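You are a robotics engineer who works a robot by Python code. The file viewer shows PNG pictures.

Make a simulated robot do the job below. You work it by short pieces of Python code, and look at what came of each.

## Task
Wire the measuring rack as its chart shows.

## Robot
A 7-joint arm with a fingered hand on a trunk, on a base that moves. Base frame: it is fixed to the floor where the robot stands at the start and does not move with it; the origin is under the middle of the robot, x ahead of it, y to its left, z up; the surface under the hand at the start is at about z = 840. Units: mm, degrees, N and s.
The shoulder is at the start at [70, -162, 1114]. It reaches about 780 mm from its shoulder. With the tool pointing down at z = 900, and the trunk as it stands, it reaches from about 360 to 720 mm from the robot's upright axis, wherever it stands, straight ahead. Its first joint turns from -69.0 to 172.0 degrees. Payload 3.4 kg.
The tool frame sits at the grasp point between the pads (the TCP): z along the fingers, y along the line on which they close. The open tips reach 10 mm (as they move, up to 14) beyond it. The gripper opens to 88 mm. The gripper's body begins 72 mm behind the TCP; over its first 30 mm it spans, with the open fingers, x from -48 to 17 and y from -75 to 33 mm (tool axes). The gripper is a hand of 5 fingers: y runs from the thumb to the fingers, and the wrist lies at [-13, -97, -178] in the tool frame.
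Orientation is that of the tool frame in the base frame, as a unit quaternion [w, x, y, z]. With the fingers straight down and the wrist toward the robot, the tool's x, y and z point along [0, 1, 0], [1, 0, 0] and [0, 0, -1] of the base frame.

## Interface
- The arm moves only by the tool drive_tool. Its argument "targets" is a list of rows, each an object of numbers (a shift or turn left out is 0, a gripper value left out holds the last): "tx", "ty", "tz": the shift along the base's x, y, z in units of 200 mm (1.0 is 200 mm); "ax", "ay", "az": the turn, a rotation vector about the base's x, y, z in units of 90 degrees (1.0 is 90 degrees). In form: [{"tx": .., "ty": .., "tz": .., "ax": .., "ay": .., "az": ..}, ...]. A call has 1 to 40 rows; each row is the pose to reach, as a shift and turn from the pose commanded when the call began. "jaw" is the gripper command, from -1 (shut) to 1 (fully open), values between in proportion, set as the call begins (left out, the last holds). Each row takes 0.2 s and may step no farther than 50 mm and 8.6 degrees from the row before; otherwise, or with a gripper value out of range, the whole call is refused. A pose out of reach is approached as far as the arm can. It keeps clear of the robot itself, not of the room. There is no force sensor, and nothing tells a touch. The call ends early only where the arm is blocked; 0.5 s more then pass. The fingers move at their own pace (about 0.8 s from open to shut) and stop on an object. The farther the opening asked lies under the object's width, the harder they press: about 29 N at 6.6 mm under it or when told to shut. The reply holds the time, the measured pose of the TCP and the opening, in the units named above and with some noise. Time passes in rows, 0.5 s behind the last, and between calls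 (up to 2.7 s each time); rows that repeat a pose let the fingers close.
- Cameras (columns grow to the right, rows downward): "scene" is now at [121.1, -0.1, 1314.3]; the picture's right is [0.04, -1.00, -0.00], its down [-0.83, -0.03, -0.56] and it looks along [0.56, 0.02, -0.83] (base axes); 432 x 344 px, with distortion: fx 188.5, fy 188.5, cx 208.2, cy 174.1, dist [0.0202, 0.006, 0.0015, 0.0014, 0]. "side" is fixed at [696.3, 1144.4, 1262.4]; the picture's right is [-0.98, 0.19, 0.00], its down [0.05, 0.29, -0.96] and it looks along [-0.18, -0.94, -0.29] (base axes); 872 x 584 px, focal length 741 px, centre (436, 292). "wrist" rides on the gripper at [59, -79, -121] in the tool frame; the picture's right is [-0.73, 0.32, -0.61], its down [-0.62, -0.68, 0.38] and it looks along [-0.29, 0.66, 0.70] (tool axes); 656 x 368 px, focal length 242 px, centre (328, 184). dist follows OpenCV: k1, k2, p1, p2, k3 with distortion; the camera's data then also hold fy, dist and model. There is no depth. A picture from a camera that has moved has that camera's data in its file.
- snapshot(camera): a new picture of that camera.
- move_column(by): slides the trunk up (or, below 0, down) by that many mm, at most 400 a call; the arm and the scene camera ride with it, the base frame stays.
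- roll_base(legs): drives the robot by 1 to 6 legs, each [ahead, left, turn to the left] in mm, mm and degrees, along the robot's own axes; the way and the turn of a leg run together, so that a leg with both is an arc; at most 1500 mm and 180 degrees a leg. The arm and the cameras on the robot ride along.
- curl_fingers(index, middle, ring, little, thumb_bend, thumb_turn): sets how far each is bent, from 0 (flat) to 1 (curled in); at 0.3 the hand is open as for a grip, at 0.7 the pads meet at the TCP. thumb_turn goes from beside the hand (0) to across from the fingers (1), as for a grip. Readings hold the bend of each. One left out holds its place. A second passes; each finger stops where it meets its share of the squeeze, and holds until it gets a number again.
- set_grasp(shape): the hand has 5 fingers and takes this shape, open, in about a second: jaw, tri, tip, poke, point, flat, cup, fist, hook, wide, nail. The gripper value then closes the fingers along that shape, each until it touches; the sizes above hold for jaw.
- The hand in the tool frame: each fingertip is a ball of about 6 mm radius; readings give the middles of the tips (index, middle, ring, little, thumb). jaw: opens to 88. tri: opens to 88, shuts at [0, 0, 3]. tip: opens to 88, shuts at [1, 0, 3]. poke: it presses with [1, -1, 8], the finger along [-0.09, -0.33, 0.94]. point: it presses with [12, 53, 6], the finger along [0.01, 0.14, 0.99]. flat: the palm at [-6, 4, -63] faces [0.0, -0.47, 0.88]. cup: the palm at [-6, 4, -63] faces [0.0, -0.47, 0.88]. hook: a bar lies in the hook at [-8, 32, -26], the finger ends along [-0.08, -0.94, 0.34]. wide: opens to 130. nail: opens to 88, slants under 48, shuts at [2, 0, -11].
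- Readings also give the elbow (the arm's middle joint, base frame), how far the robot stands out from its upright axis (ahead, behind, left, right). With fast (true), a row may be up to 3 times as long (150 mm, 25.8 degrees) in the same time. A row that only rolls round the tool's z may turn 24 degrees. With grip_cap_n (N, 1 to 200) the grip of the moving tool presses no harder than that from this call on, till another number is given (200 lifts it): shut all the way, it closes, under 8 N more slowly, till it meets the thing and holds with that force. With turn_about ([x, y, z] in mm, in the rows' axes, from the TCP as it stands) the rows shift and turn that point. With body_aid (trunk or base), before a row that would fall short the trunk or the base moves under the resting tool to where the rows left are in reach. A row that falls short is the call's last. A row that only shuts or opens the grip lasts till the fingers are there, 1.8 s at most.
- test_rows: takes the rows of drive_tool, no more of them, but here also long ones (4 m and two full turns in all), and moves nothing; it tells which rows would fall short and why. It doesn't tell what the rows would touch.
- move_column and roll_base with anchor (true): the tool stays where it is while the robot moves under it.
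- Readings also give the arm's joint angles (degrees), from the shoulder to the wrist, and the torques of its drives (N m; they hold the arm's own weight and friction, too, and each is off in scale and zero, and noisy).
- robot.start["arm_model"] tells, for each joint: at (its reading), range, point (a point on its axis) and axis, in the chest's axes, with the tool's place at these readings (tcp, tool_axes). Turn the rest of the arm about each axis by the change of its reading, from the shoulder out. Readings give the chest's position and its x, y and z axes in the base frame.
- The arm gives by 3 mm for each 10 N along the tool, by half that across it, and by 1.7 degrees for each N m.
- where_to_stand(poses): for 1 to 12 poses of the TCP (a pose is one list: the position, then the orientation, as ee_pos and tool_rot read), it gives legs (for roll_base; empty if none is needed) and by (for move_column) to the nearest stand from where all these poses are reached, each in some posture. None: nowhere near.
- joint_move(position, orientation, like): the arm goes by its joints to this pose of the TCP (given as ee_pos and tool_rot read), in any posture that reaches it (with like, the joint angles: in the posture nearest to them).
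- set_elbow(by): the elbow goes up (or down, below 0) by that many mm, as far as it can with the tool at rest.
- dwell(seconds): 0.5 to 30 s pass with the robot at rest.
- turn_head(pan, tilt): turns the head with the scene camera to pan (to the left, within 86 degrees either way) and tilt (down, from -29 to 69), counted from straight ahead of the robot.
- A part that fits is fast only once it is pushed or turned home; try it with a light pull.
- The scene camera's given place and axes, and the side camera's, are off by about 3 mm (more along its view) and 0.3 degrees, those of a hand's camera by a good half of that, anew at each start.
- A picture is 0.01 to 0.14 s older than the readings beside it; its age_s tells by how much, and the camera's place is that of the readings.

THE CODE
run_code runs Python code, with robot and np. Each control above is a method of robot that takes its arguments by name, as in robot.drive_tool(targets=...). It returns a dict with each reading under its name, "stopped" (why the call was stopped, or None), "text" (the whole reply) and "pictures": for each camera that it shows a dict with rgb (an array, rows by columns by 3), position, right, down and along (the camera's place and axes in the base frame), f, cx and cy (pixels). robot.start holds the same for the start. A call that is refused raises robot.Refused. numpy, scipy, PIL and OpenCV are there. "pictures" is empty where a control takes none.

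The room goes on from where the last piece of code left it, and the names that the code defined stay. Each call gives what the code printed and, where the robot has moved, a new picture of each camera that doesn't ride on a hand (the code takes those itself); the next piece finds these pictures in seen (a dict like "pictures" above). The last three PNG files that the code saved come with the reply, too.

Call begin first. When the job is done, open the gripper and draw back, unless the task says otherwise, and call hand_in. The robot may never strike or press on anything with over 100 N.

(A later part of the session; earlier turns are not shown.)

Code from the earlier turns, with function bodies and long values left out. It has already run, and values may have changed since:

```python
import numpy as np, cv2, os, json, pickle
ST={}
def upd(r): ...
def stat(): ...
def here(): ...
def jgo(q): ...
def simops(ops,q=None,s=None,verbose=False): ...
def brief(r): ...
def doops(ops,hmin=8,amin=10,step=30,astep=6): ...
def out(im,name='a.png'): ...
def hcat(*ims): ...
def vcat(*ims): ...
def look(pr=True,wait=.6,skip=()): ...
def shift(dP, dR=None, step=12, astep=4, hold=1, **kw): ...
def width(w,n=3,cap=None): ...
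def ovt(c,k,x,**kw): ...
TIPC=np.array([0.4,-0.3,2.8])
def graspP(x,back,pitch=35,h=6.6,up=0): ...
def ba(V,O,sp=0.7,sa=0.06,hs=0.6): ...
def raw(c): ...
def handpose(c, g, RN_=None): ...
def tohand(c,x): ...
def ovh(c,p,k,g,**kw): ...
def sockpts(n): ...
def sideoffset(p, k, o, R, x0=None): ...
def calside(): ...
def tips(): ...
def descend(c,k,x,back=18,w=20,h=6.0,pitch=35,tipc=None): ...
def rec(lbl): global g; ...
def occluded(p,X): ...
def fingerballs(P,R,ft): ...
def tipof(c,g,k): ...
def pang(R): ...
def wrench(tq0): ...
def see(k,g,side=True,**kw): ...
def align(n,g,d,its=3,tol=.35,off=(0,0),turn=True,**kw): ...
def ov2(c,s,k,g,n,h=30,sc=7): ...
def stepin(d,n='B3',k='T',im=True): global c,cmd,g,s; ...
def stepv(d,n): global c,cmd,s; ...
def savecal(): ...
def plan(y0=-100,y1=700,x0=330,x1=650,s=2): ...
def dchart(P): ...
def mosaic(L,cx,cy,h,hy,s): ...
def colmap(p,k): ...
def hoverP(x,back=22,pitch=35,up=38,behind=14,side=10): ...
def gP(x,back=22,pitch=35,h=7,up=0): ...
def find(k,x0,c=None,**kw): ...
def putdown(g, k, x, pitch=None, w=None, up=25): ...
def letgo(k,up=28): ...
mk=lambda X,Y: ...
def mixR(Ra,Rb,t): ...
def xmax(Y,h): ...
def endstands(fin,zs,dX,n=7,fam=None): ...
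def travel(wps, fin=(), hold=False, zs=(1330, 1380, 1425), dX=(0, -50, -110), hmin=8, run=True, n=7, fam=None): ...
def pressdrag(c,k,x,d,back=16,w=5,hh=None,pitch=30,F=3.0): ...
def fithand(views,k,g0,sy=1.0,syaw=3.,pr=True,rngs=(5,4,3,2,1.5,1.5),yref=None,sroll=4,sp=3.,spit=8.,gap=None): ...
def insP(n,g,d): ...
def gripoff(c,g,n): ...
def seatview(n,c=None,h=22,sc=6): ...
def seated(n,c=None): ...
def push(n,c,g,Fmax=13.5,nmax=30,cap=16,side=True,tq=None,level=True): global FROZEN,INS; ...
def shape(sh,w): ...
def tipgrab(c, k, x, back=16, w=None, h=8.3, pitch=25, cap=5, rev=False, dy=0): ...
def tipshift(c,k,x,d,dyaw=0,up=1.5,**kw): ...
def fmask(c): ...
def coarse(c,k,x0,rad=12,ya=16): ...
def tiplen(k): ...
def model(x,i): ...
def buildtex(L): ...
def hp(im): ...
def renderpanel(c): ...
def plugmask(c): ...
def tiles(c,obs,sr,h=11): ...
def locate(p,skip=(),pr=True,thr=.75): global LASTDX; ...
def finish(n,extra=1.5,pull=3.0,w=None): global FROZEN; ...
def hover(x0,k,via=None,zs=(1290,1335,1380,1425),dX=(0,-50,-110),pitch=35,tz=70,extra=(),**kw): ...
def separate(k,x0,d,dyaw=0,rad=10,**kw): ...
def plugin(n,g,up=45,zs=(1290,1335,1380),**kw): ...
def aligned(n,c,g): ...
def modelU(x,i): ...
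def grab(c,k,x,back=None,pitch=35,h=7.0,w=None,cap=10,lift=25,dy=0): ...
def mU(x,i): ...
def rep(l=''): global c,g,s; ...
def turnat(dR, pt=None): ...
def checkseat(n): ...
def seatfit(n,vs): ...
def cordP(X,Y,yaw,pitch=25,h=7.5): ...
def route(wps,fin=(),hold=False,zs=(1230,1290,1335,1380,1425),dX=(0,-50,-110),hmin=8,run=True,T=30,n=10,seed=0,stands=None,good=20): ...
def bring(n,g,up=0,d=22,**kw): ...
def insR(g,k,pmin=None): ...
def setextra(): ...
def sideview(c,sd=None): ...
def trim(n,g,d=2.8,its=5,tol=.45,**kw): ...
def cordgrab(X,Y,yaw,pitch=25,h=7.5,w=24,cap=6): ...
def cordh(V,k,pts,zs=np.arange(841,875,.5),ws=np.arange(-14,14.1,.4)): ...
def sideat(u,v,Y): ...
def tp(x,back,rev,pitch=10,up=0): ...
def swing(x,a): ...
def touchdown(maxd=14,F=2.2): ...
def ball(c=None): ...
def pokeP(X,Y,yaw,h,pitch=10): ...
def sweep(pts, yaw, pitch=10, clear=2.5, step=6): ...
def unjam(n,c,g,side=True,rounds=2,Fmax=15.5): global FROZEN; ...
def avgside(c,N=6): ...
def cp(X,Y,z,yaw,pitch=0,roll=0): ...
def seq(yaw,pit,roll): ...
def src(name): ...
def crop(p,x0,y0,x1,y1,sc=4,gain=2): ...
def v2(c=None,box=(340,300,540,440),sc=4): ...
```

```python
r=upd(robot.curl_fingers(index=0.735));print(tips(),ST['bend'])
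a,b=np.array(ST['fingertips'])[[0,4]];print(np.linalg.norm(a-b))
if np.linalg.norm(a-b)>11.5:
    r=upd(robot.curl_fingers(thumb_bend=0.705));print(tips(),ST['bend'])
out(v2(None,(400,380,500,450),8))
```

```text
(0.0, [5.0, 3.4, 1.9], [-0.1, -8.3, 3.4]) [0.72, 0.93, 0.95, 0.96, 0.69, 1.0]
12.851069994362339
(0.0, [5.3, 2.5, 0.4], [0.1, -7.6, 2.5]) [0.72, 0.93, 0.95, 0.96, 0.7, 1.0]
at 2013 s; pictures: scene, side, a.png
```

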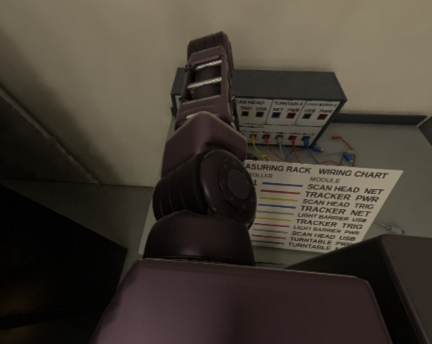

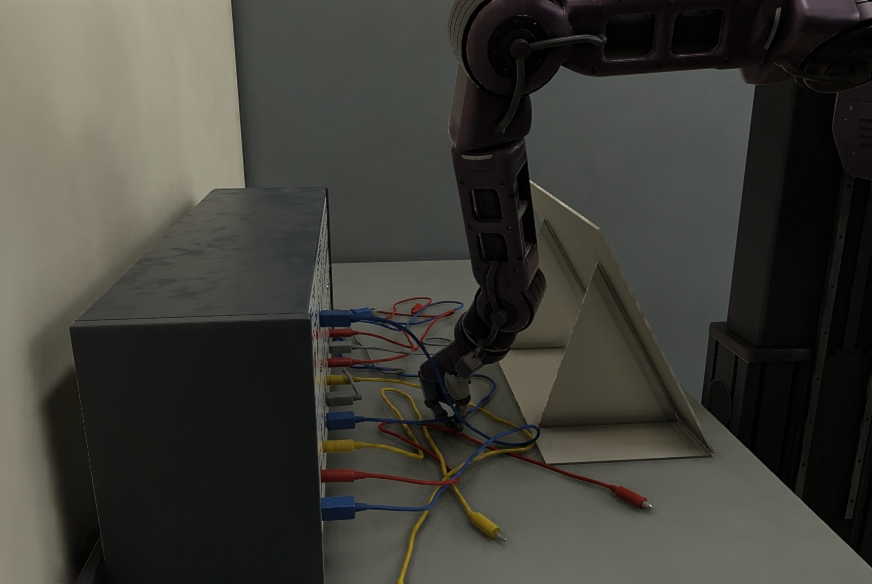

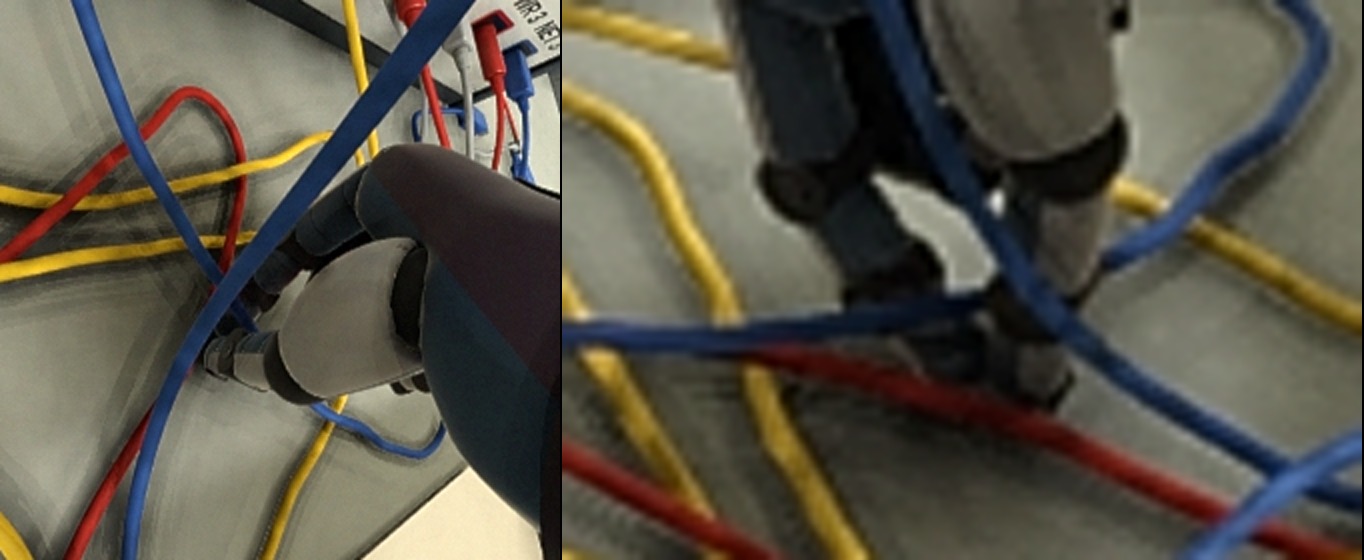

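```python
ims=[]
for p in [cp(495,385,868,45,-10,3),cp(488,320,872,50,-10,3),cp(485,275,880,52,-10,3)]:
    doops([('go',p)],hmin=-12,step=6,astep=3)
    t=np.array(ST['joint torques']);shift([1.5,2.5,0]);print(wrench(t).round(1),tips());ims.append(v2())
out(vcat(*ims));stat()
```

```text
[ 0.8 -0.8 -1.9] (0.0, [5.3, 2.5, 0.4], [0.1, -7.6, 2.5])
[ 0.1  0.9 -0.2] (0.0, [5.5, 1.1, 0.0], [0.1, -7.6, 2.5])
[-0.3  1.6  1.1] (0.0, [5.5, 1.1, 0.0], [0.1, -7.6, 2.5])
t 2022.7 P [487.3 276.6 882.4] ypr [ 51.8 -10.2   2.8] q [ -53.   89.  -75.  105.  -13.  -38. -127.] elb [ 471.  509. 1266.] w 0.0 stand [   5.  458.   90. 1296.] clr ('chart', 21.2)
at 2023 s; pictures: scene, side, a.png
```

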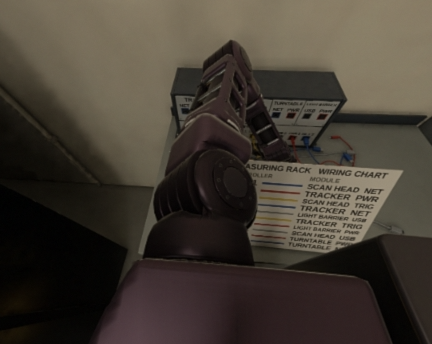

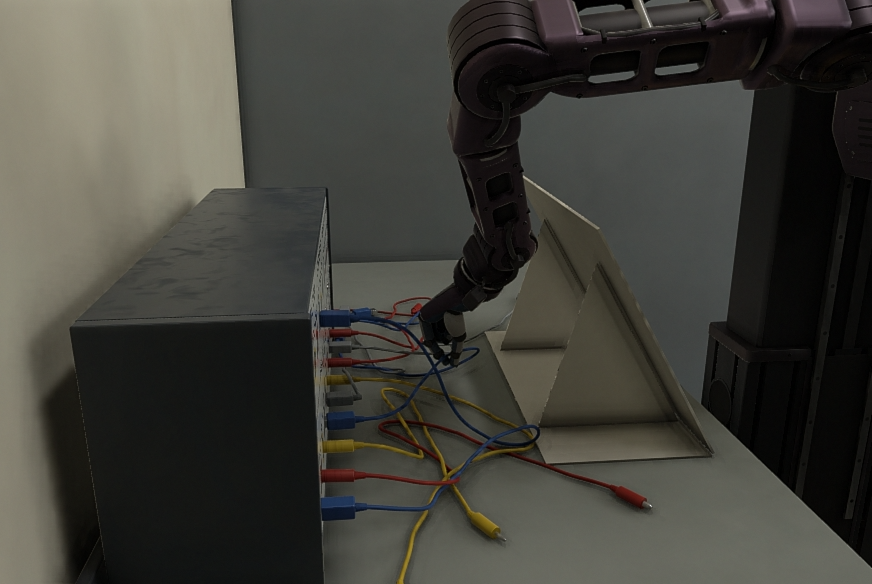

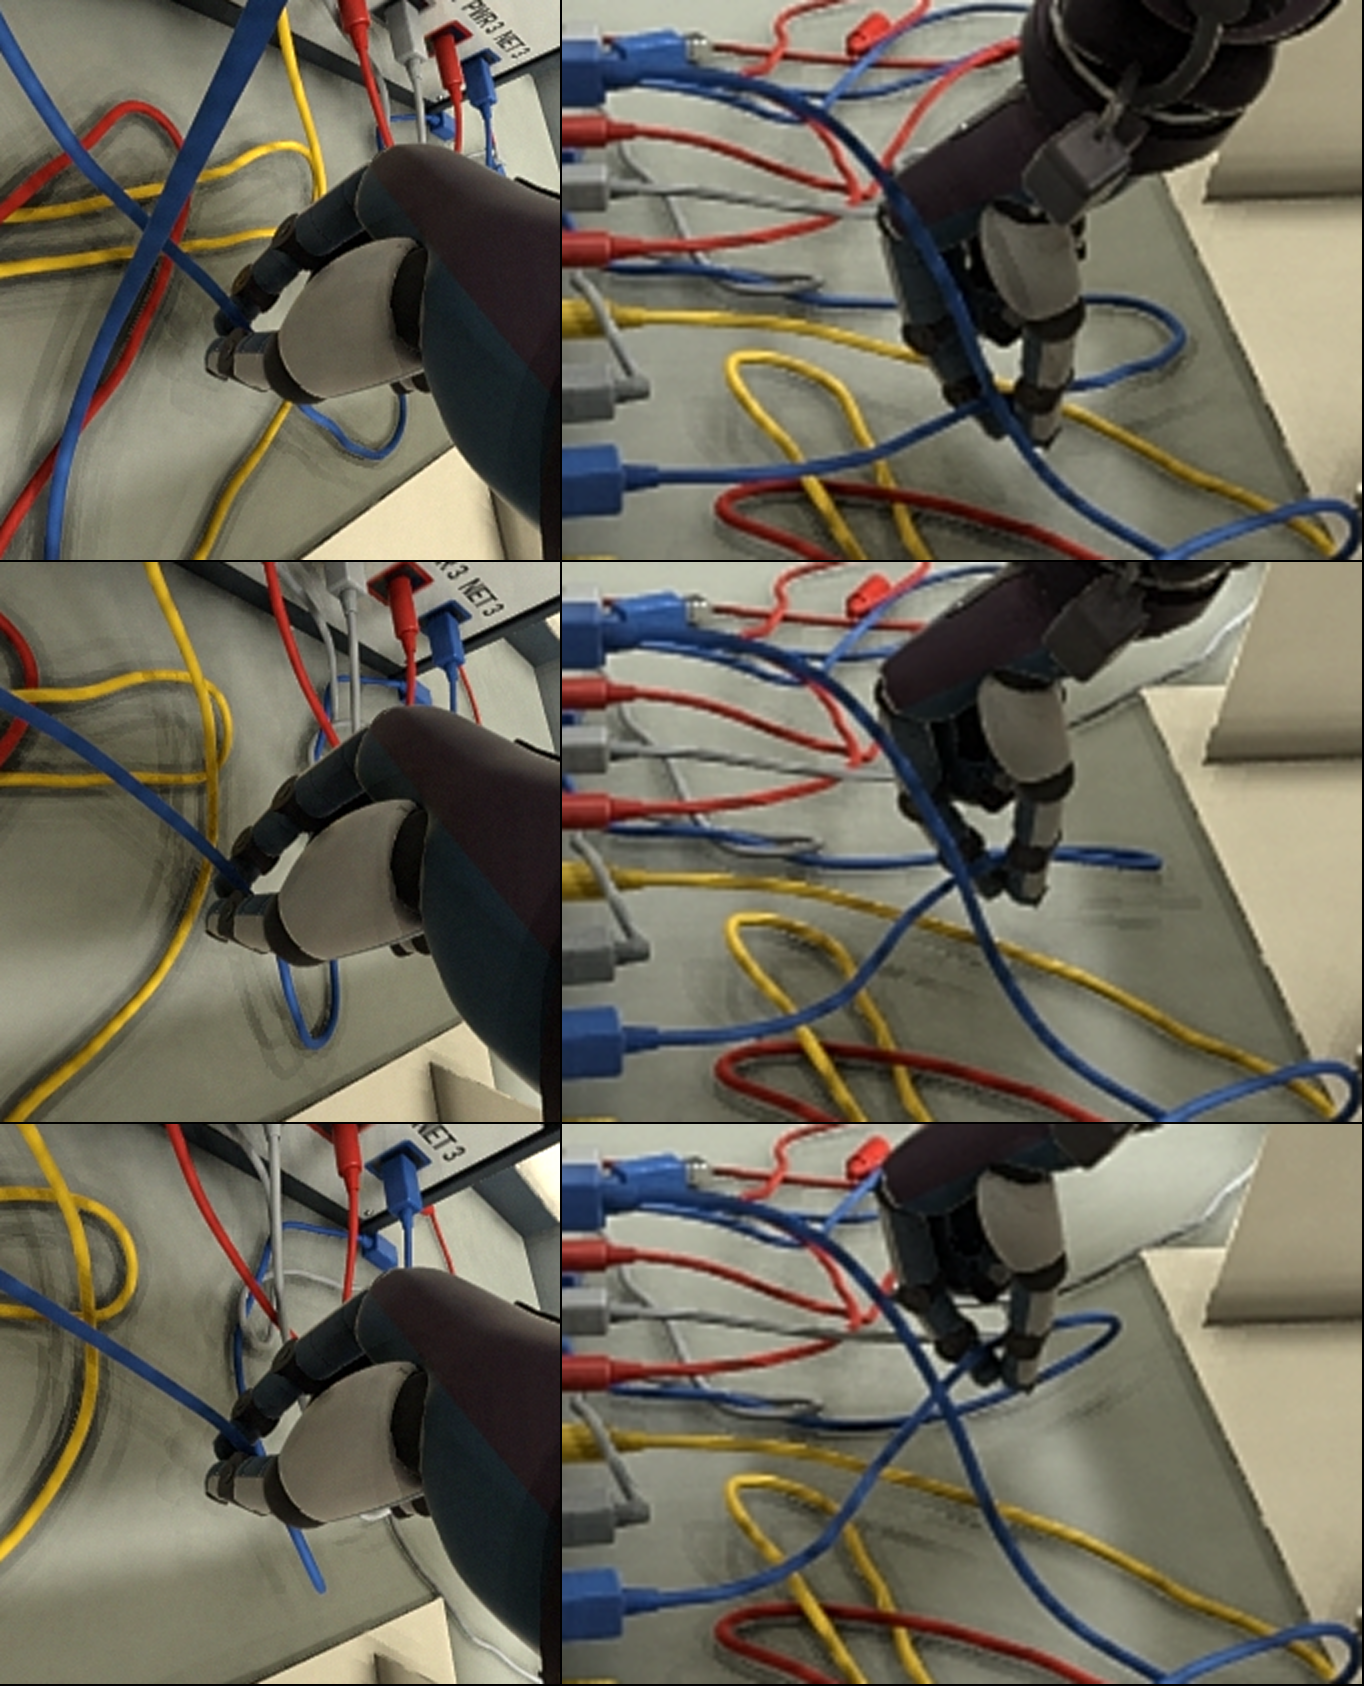

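```python
c=look();s=avgside(c)
out(hcat(crop(c,290,40,430,200,6,2.2),crop(s,320,330,430,400,8,2)))
```

```text
loc 37 [-0.65  0.98  0.66 -0.15  0.1   0.11] rms 0.12
at 2023 s; pictures: scene, side, a.png
```

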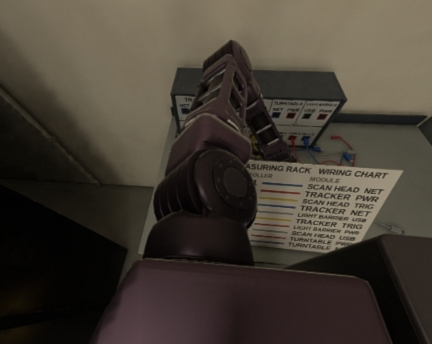

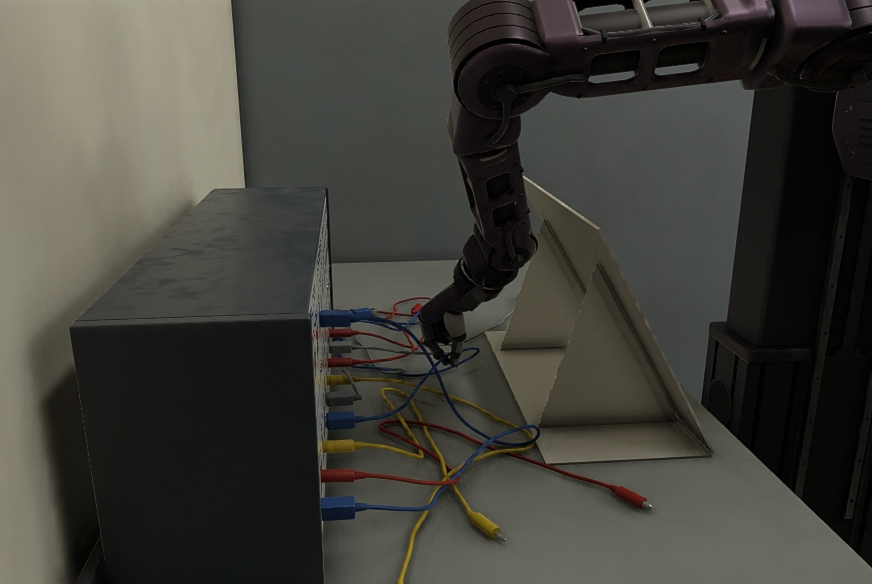

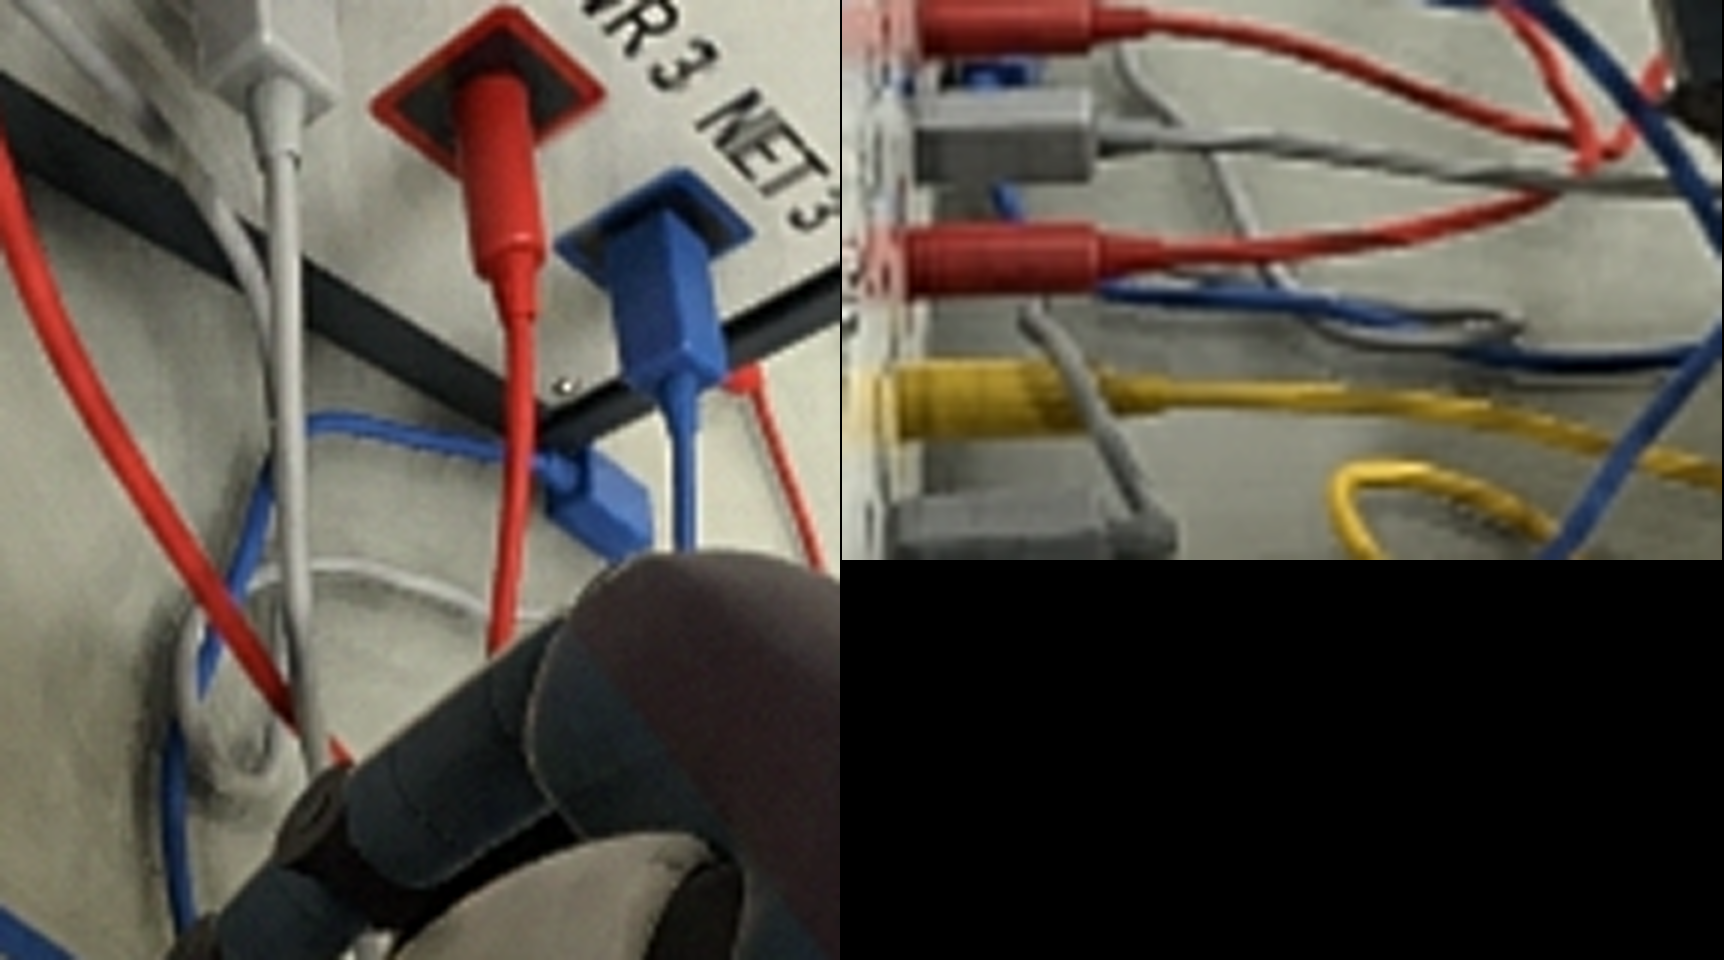

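```python
for p in [cp(492,245,888,55,-10,3),cp(495,215,895,58,-10,3),cp(497,190,900,60,-10,3)]:
    r=simops([('go',p)]);print(brief(r))
ims=[]
for p in [cp(492,245,888,55,-10,3),cp(495,215,895,58,-10,3)]:
    doops([('go',p)],hmin=5,step=5,astep=3)
    t=np.array(ST['joint torques']);shift([1.5,2.5,0]);f=wrench(t);print(f.round(1),tips());ims.append(v2(None,(320,280,520,440),4))
    if np.linalg.norm(f)>3.2: break
out(vcat(*ims));stat()
```

```text
{'ok': True, 'mm': 10, 'arm': 23, 'hand': 67, 'leg': 999, 'q': array([ -56.,   86.,  -78.,  100.,  -23.,  -40., -120.]), 'me': 10, 's': array([   5.,  458.,   90., 1296.])}
{'ok': True, 'mm': 7, 'arm': 22, 'hand': 66, 'leg': 999, 'q': array([ -59.,   82.,  -79.,   96.,  -30.,  -43., -116.]), 'me': 7, 's': array([   5.,  458.,   90., 1296.])}
{'ok': True, 'mm': 5, 'arm': 22, 'hand': 66, 'leg': 999, 'q': array([ -61.,   79.,  -80.,   92.,  -35.,  -45., -112.]), 'me': 5, 's': array([   5.,  458.,   90., 1296.])}
[ 0.4 -0.6 -2.5] (0.0, [5.5, 1.1, 0.0], [0.1, -7.6, 2.5])
[ 0.1  0.3 -0.1] (0.0, [5.5, 1.1, 0.0], [0.1, -7.6, 2.5])
t 2029.1 P [497.1 216.5 897.1] ypr [58.  -9.9  3.3] q [ -54.   83.  -85.   96.  -31.  -43. -114.] elb [ 465.  477. 1252.] w 0.0 stand [   4.  460.   90. 1293.] clr ('chart', 22.6)
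at 2029 s; pictures: scene, side, a.png
```

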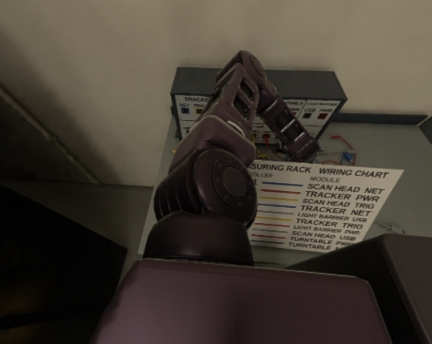

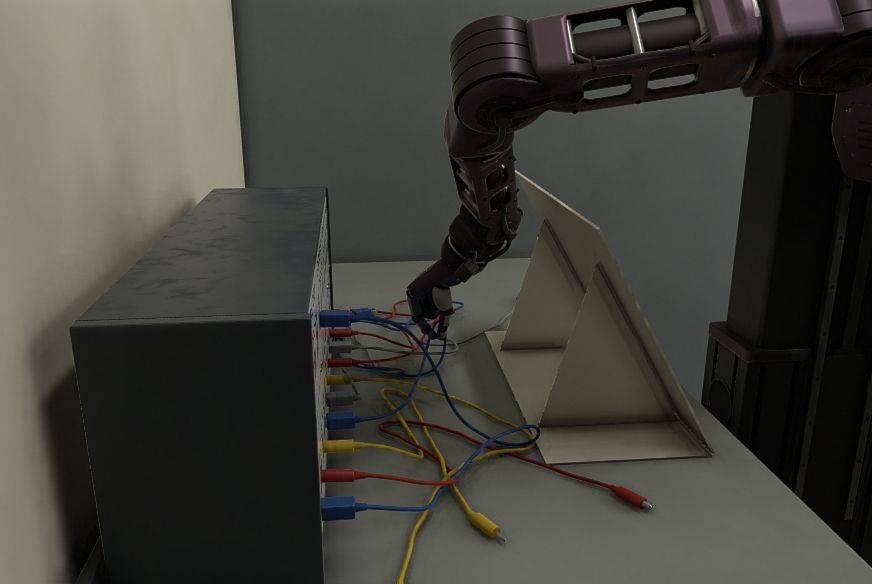

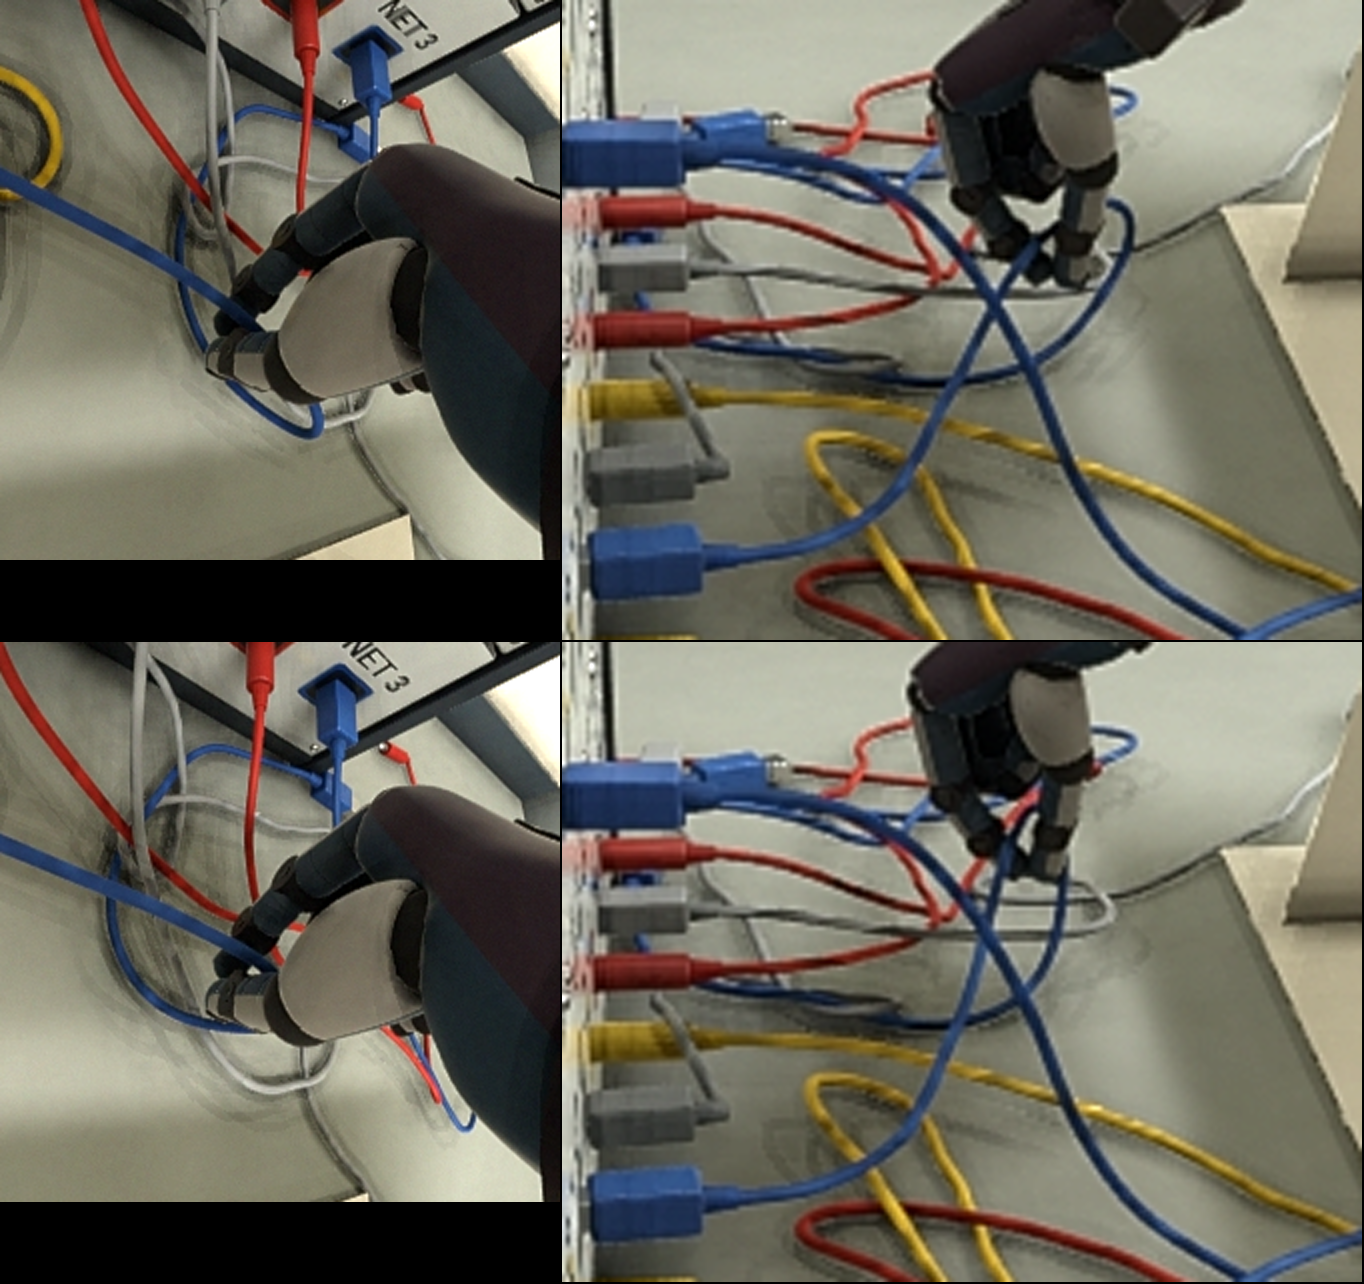

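```python
Bb=np.array([600,477,899.])
def sph(X,Y,r=280): return (X,Y,Bb[2]+np.sqrt(r*r-(X-Bb[0])**2-(Y-Bb[1])**2))
pts=[sph(497,228),sph(500,260),sph(505,300),sph(515,340),sph(525,380),sph(535,420),sph(540,470)]
print(np.round(pts))
for zc in (1293,1360,1423):
  for yw in (58,45,30):
    for p1 in (0,10,20):
        W=[cp(*p,58+(yw-58)*min(1,(i+1)/4),-10+(p1+10)*min(1,(i+1)/4),0) for i,p in enumerate(pts)]
        ops=[('go',*W[:2]),('acol',zc),('go',*W[2:])]
        r=simops(ops)
        if r['ok']: print(zc,yw,p1,brief(r))
```

```text
[[ 497.  228.  975.]
 [ 500.  260. 1045.]
 [ 505.  300. 1094.]
 [ 515.  340. 1128.]
 [ 525.  380. 1151.]
 [ 535.  420. 1165.]
 [ 540.  470. 1172.]]
1293 58 10 {'ok': True, 'mm': 1, 'arm': 13, 'hand': 33, 'leg': 88, 'q': array([ -65.,  143., -107.,  134.,  -67.,  -63.,  -60.]), 'me': 1, 's': array([   4.,  460.,   90., 1293.])}
1293 45 20 {'ok': True, 'mm': 1, 'arm': 12, 'hand': 31, 'leg': 88, 'q': array([ -64.,  144., -105.,  138.,  -61.,  -61.,  -50.]), 'me': 2, 's': array([   4.,  460.,   90., 1293.])}
1360 58 0 {'ok': True, 'mm': 1, 'arm': 15, 'hand': 36, 'leg': 88, 'q': array([-61., 143., -90., 132., -57., -42., -71.]), 'me': 4, 's': array([   4.,  460.,   90., 1360.])}
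1360 58 10 {'ok': True, 'mm': 1, 'arm': 13, 'hand': 33, 'leg': 88, 'q': array([-64., 139., -92., 135., -51., -57., -72.]), 'me': 2, 's': array([   4.,  460.,   90., 1360.])}
1360 58 20 {'ok': True, 'mm': 1, 'arm': 11, 'hand': 29, 'leg': 88, 'q': array([ -37.,  135., -101.,  137.,  -42.,  -55.,  -91.]), 'me': 7, 's': array([   4.,  460.,   90., 1360.])}
1360 45 0 {'ok': True, 'mm': 1, 'arm': 16, 'hand': 38, 'leg': 88, 'q': array([-53., 146., -88., 129., -63., -24., -56.]), 'me': 1, 's': array([   4.,  460.,   90., 1360.])}
1360 45 10 {'ok': True, 'mm': 1, 'arm': 14, 'hand': 34, 'leg': 88, 'q': array([-61., 143., -90., 134., -51., -42., -60.]), 'me': 4, 's': array([   4.,  460.,   90., 1360.])}
1360 45 20 {'ok': True, 'mm': 1, 'arm': 12, 'hand': 31, 'leg': 88, 'q': array([-62., 139., -90., 138., -42., -56., -64.]), 'me': 4, 's': array([   4.,  460.,   90., 1360.])}
1360 30 0 {'ok': True, 'mm': 2, 'arm': 18, 'hand': 41, 'leg': 88, 'q': array([-26., 145., -85., 125., -75.,  10., -40.]), 'me': 2, 's': array([   4.,  460.,   90., 1360.])}
1360 30 10 {'ok': True, 'mm': 1, 'arm': 16, 'hand': 37, 'leg': 88, 'q': array([-52., 146., -87., 131., -55., -21., -46.]), 'me': 1, 's': array([   4.,  460.,   90., 1360.])}
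1360 30 20 {'ok': True, 'mm': 1, 'arm': 14, 'hand': 33, 'leg': 88, 'q': array([-58., 144., -87., 137., -40., -37., -53.]), 'me': 3, 's': array([   4.,  460.,   90., 1360.])}
1423 58 0 {'ok': True, 'mm': 1, 'arm': 15, 'hand': 36, 'leg': 88, 'q': array([-56., 135., -79., 130., -32., -35., -94.]), 'me': 10, 's': array([   4.,  460.,   90., 1423.])}
1423 58 10 {'ok': True, 'mm': 1, 'arm': 13, 'hand': 33, 'leg': 88, 'q': array([-56., 131., -81., 133., -32., -50., -91.]), 'me': 10, 's': array([   4.,  460.,   90., 1423.])}
1423 58 20 {'ok': True, 'mm': 1, 'arm': 11, 'hand': 29, 'leg': 88, 'q': array([-56., 125., -82., 134., -31., -64., -90.]), 'me': 10, 's': array([   4.,  460.,   90., 1423.])}
1423 45 0 {'ok': True, 'mm': 2, 'arm': 16, 'hand': 38, 'leg': 88, 'q': array([-53., 137., -77., 127., -29., -22., -86.]), 'me': 10, 's': array([   4.,  460.,   90., 1423.])}
1423 45 10 {'ok': True, 'mm': 1, 'arm': 14, 'hand': 34, 'leg': 88, 'q': array([-55., 134., -78., 132., -26., -37., -83.]), 'me': 11, 's': array([   4.,  460.,   90., 1423.])}
1423 45 20 {'ok': True, 'mm': 1, 'arm': 12, 'hand': 31, 'leg': 88, 'q': array([-55., 130., -78., 135., -22., -52., -84.]), 'me': 9, 's': array([   4.,  460.,   90., 1423.])}
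1423 30 0 {'ok': True, 'mm': 3, 'arm': 18, 'hand': 41, 'leg': 88, 'q': array([-49., 137., -75., 123., -28.,  -6., -75.]), 'me': 10, 's': array([   4.,  460.,   90., 1423.])}
1423 30 10 {'ok': True, 'mm': 2, 'arm': 16, 'hand': 37, 'leg': 88, 'q': array([-54., 137., -75., 129., -22., -22., -74.]), 'me': 10, 's': array([   4.,  460.,   90., 1423.])}
1423 30 20 {'ok': True, 'mm': 1, 'arm': 14, 'hand': 33, 'leg': 88, 'q': array([-55., 134., -74., 134., -13., -37., -77.]), 'me': 10, 's': array([   4.,  460.,   90., 1423.])}
at 2029 s; pictures: none, as the robot has not moved
```

```python
def rs(): 
    P,R=here();p=P+R@TIPC;return p.round(0),round(np.linalg.norm(p-Bb))
shift([0,16,0],step=6);doops([('col',1360)]);print(rs())
i1=v2(None,(320,230,520,440),3)
shift([2,22,0],step=6);doops([('col',1423)]);print(rs())
i2=v2(None,(320,230,520,440),3)
out(vcat(i1,i2));stat()
for Y in (460,420,380,340):
  for yw,p1 in ((45,0),(30,0),(30,10),(15,10)):
        W=[cp(*p,58+(yw-58)*min(1,(i+1)/3),-10+(p1+10)*min(1,(i+1)/3),0) for i,p in enumerate(pts[2:])]
        r=simops([('anchor',4,Y),('go',*W)])
        if r['ok']: print(Y,yw,p1,brief(r))
```

```text
(array([498., 233., 962.]), 272)
(array([ 501.,  254., 1022.]), 273)
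t 2035.3 P [ 501.   254.  1025.8] ypr [ 57.9 -10.    3.3] q [ -49.   88.  -86.  102.  -25.  -42. -120.] elb [ 471.  502. 1396.] w 0.0 stand [   6.  460.   90. 1424.] clr ('chart', 78.3)
460 45 0 {'ok': True, 'mm': 11, 'arm': 80, 'hand': 67, 'leg': 88, 'q': array([-49., 136., -78., 127., -21., -20., -96.]), 'me': 11, 's': array([   4.,  460.,   90., 1424.])}
460 30 0 {'ok': True, 'mm': 10, 'arm': 80, 'hand': 67, 'leg': 88, 'q': array([-48., 137., -76., 123., -16.,  -5., -88.]), 'me': 10, 's': array([   4.,  460.,   90., 1424.])}
460 30 10 {'ok': True, 'mm': 11, 'arm': 80, 'hand': 67, 'leg': 88, 'q': array([-49., 136., -76., 129., -13., -20., -85.]), 'me': 11, 's': array([   4.,  460.,   90., 1424.])}
460 15 10 {'ok': True, 'mm': 9, 'arm': 80, 'hand': 67, 'leg': 88, 'q': array([-50., 138., -73., 125.,  -7.,  -5., -77.]), 'me': 9, 's': array([   4.,  460.,   90., 1424.])}
420 45 0 {'ok': True, 'mm': 6, 'arm': 80, 'hand': 67, 'leg': 118, 'q': array([ -48.,  141.,  -72.,  127.,   -5.,  -14., -108.]), 'me': 6, 's': array([   4.,  420.,   90., 1424.])}
420 30 0 {'ok': True, 'mm': 5, 'arm': 80, 'hand': 67, 'leg': 118, 'q': array([ -51.,  142.,  -70.,  122.,    3.,    0., -102.]), 'me': 5, 's': array([   4.,  420.,   90., 1424.])}
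420 30 10 {'ok': True, 'mm': 6, 'arm': 80, 'hand': 67, 'leg': 118, 'q': array([-49., 141., -70., 128.,   4., -15., -98.]), 'me': 6, 's': array([   4.,  420.,   90., 1424.])}
420 15 10 {'ok': True, 'mm': 4, 'arm': 80, 'hand': 67, 'leg': 118, 'q': array([-54., 143., -68., 123.,  13.,   0., -91.]), 'me': 4, 's': array([   4.,  420.,   90., 1424.])}
380 45 0 {'ok': True, 'mm': 2, 'arm': 80, 'hand': 67, 'leg': 117, 'q': array([ -50.,  145.,  -66.,  125.,   12.,   -8., -120.]), 'me': 2, 's': array([   4.,  380.,   90., 1424.])}
380 30 0 {'ok': True, 'mm': 1, 'arm': 80, 'hand': 67, 'leg': 117, 'q': array([-52., 146., -64., 119., -23.,   6., -70.]), 'me': 1, 's': array([   4.,  380.,   90., 1424.])}
380 30 10 {'ok': True, 'mm': 1, 'arm': 80, 'hand': 67, 'leg': 117, 'q': array([ -51.,  146.,  -64.,  126.,   22.,  -10., -111.]), 'me': 1, 's': array([   4.,  380.,   90., 1424.])}
380 15 10 {'ok': True, 'mm': 1, 'arm': 80, 'hand': 67, 'leg': 117, 'q': array([-51., 146., -62., 121., -44.,   9., -31.]), 'me': 1, 's': array([   4.,  380.,   90., 1424.])}
340 30 0 {'ok': True, 'mm': 1, 'arm': 80, 'hand': 67, 'leg': 117, 'q': array([-46., 145., -57., 116., -51.,  18., -42.]), 'me': 2, 's': array([   4.,  340.,   90., 1424.])}
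340 30 10 {'ok': True, 'mm': 1, 'arm': 80, 'hand': 67, 'leg': 117, 'q': array([ -45.,  146.,  -57.,  123.,   79.,  -15., -166.]), 'me': 1, 's': array([   4.,  340.,   90., 1424.])}
at 2035 s; pictures: scene, side, a.png
```

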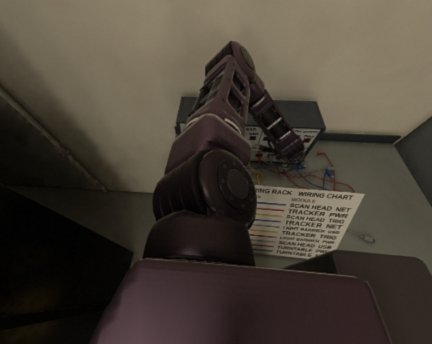

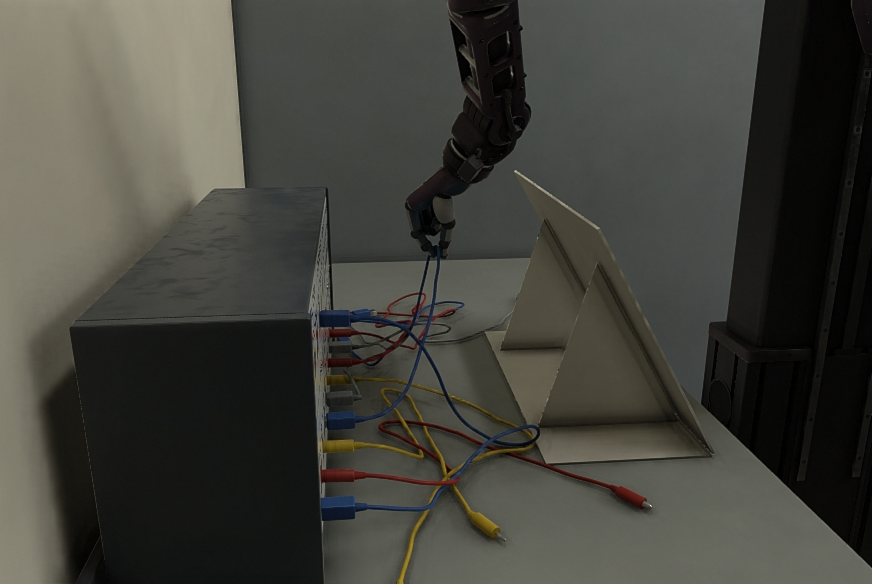

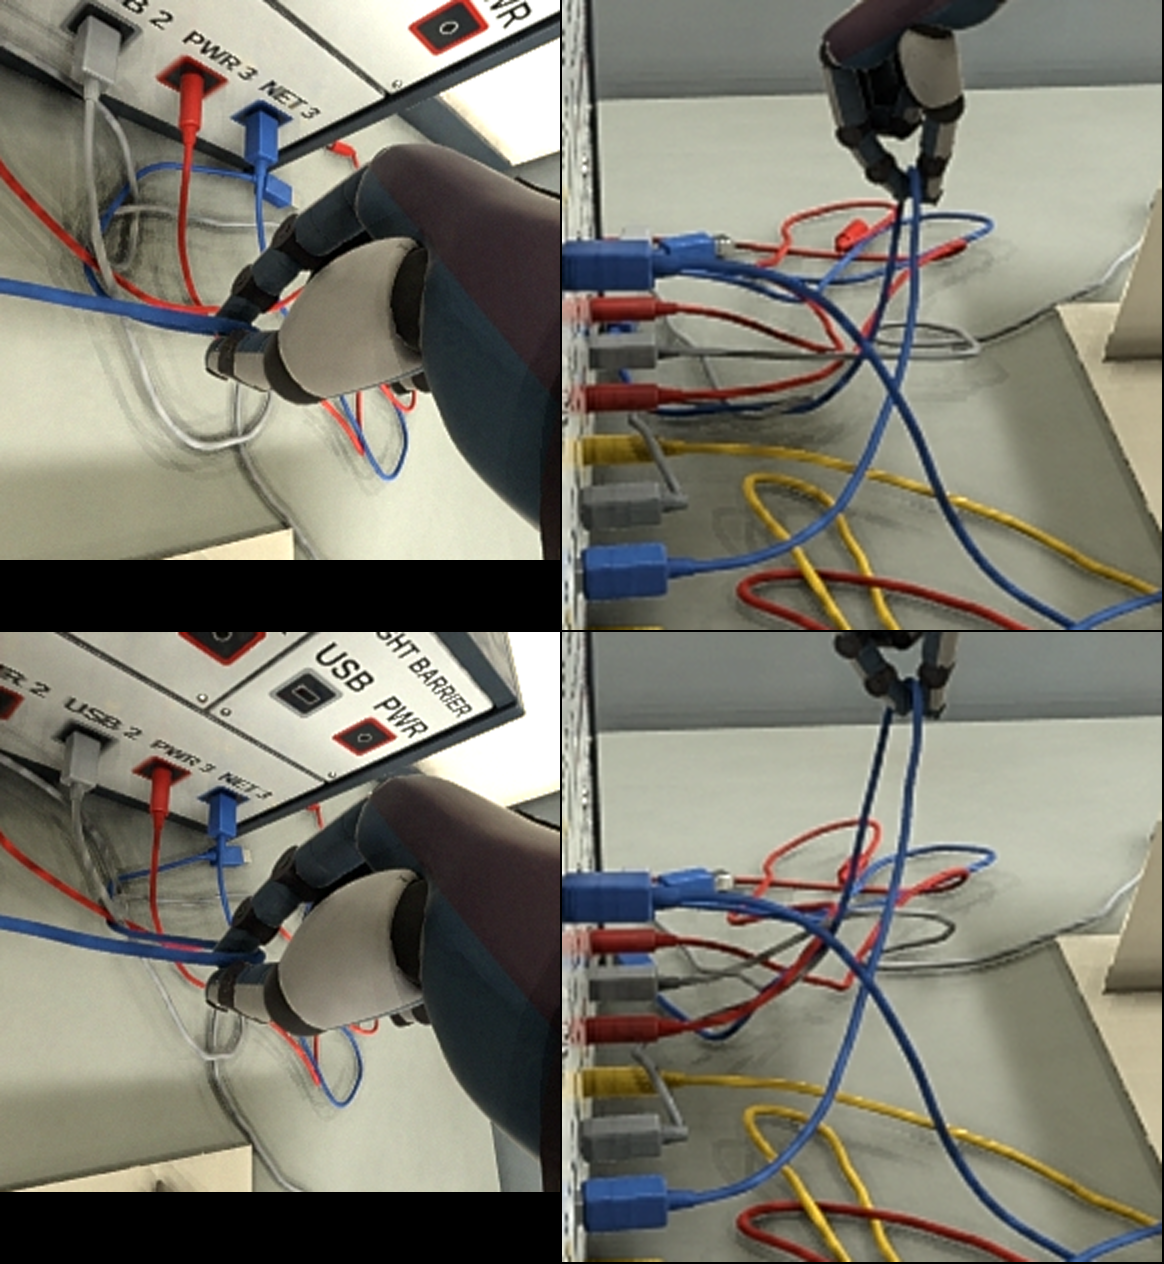

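```python
ims=[]
for p in [cp(503,320,1040,52,-6,0),cp(510,385,1060,45,0,0)]:
    doops([('go',p)],hmin=5,step=6,astep=3);print(rs())
    c=look(pr=False);s=avgside(c,4);ims.append(hcat(crop(c,200,40,500,300,2,1.8),crop(s,320,240,480,440,4,2)))
out(hcat(*ims));stat()
```

```text
(array([ 504.,  322., 1039.]), 230)
(array([ 510.,  383., 1061.]), 208)
t 2041.9 P [ 509.7  382.7 1063.7] ypr [44.9 -0.4 -0.2] q [ -40.  107.  -79.  121.    0.  -40. -126.] elb [ 466.  573. 1469.] w 0.0 stand [   5.  460.   90. 1422.] clr ('chart', 103.3)
at 2042 s; pictures: scene, side
```

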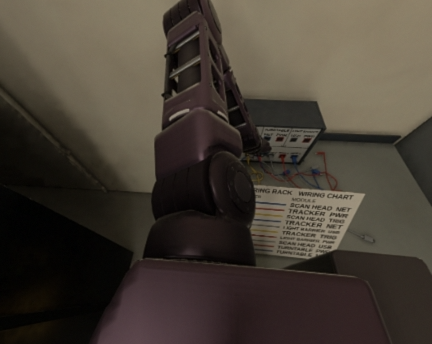

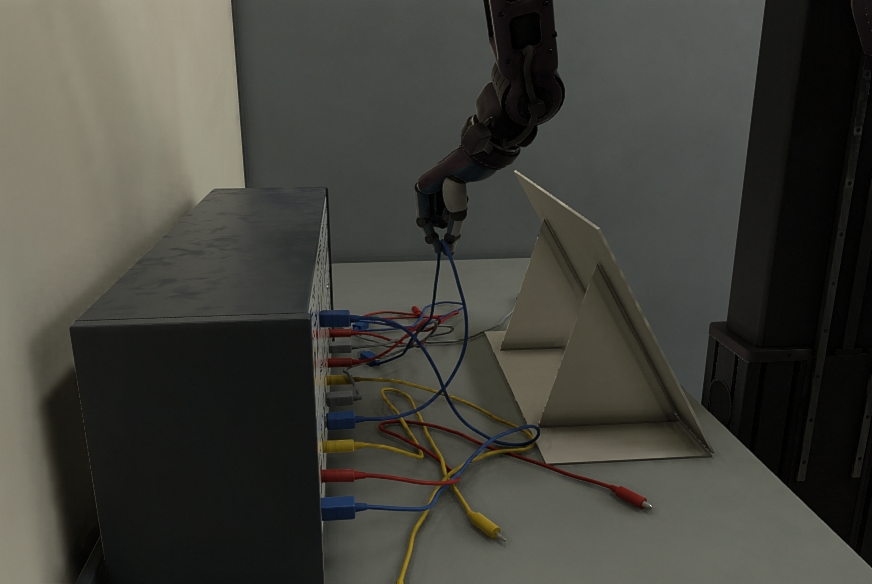

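```python
out(hcat(crop(c,230,90,430,290,4,1.8),crop(s,320,290,480,400,7,2)),'b.png')
```

```text
at 2042 s; pictures: b.png
```

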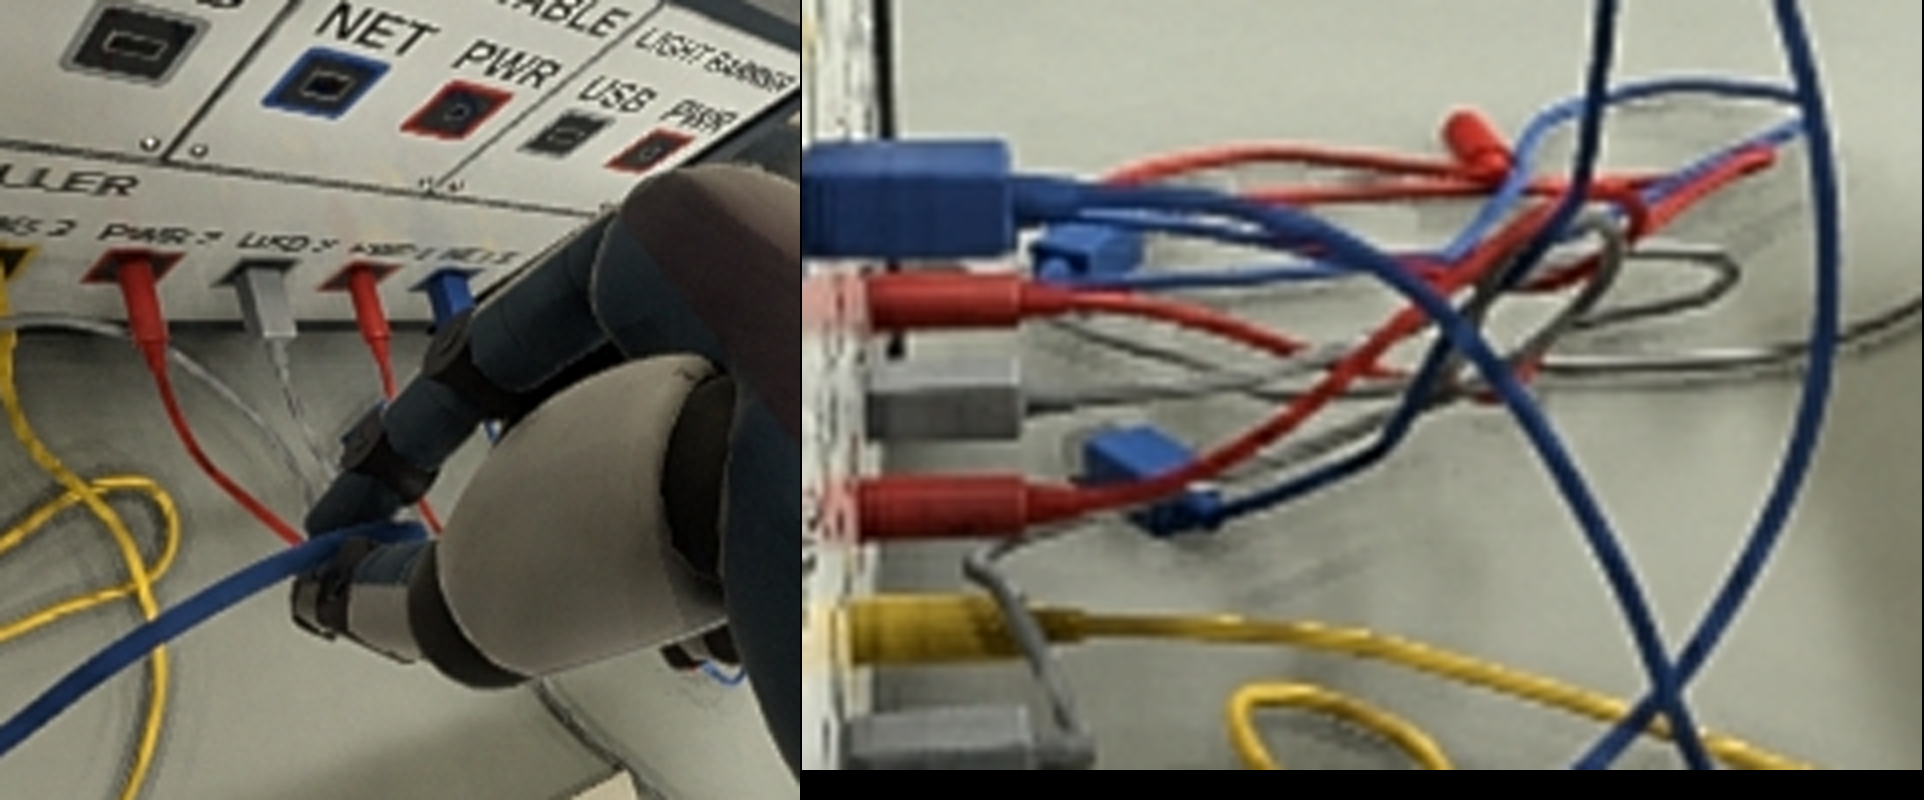

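```python
ims=[]
for p in [cp(515,430,1090,45,0,0),cp(520,470,1125,45,0,0),cp(525,500,1155,45,0,0)]:
    doops([('go',p)],hmin=5,step=6,astep=3);print(rs())
    t=np.array(ST['joint torques']);shift([0,-2,-2]);f=wrench(t);print(f.round(1),tips())
    c=look(pr=False);s=avgside(c,4);ims.append(crop(s,320,240,490,430,4,2))
    if np.linalg.norm(f)>3: break
out(hcat(*ims));stat()
```

```text
(array([ 514.,  432., 1091.]), 215)
[-0.1  0.6 -0.2] (0.0, [5.5, 1.1, 0.0], [0.1, -7.6, 2.5])
(array([ 520.,  471., 1124.]), 239)
[-0.2  0.5  1.3] (0.0, [5.5, 1.1, 0.0], [0.1, -7.6, 2.5])
(array([ 525.,  500., 1156.]), 269)
[ 1.1 -0.1 -1.6] (0.0, [5.5, 1.1, 0.0], [0.1, -7.6, 2.5])
t 2053.3 P [ 527.1  498.4 1154.8] ypr [45.   0.1  0.2] q [ -42.  136.  -71.  130.   12.  -21. -128.] elb [ 399.  671. 1561.] w 0.0 stand [   5.  461.   90. 1422.] clr ('chart', 203.3)
at 2053 s; pictures: scene, side
```

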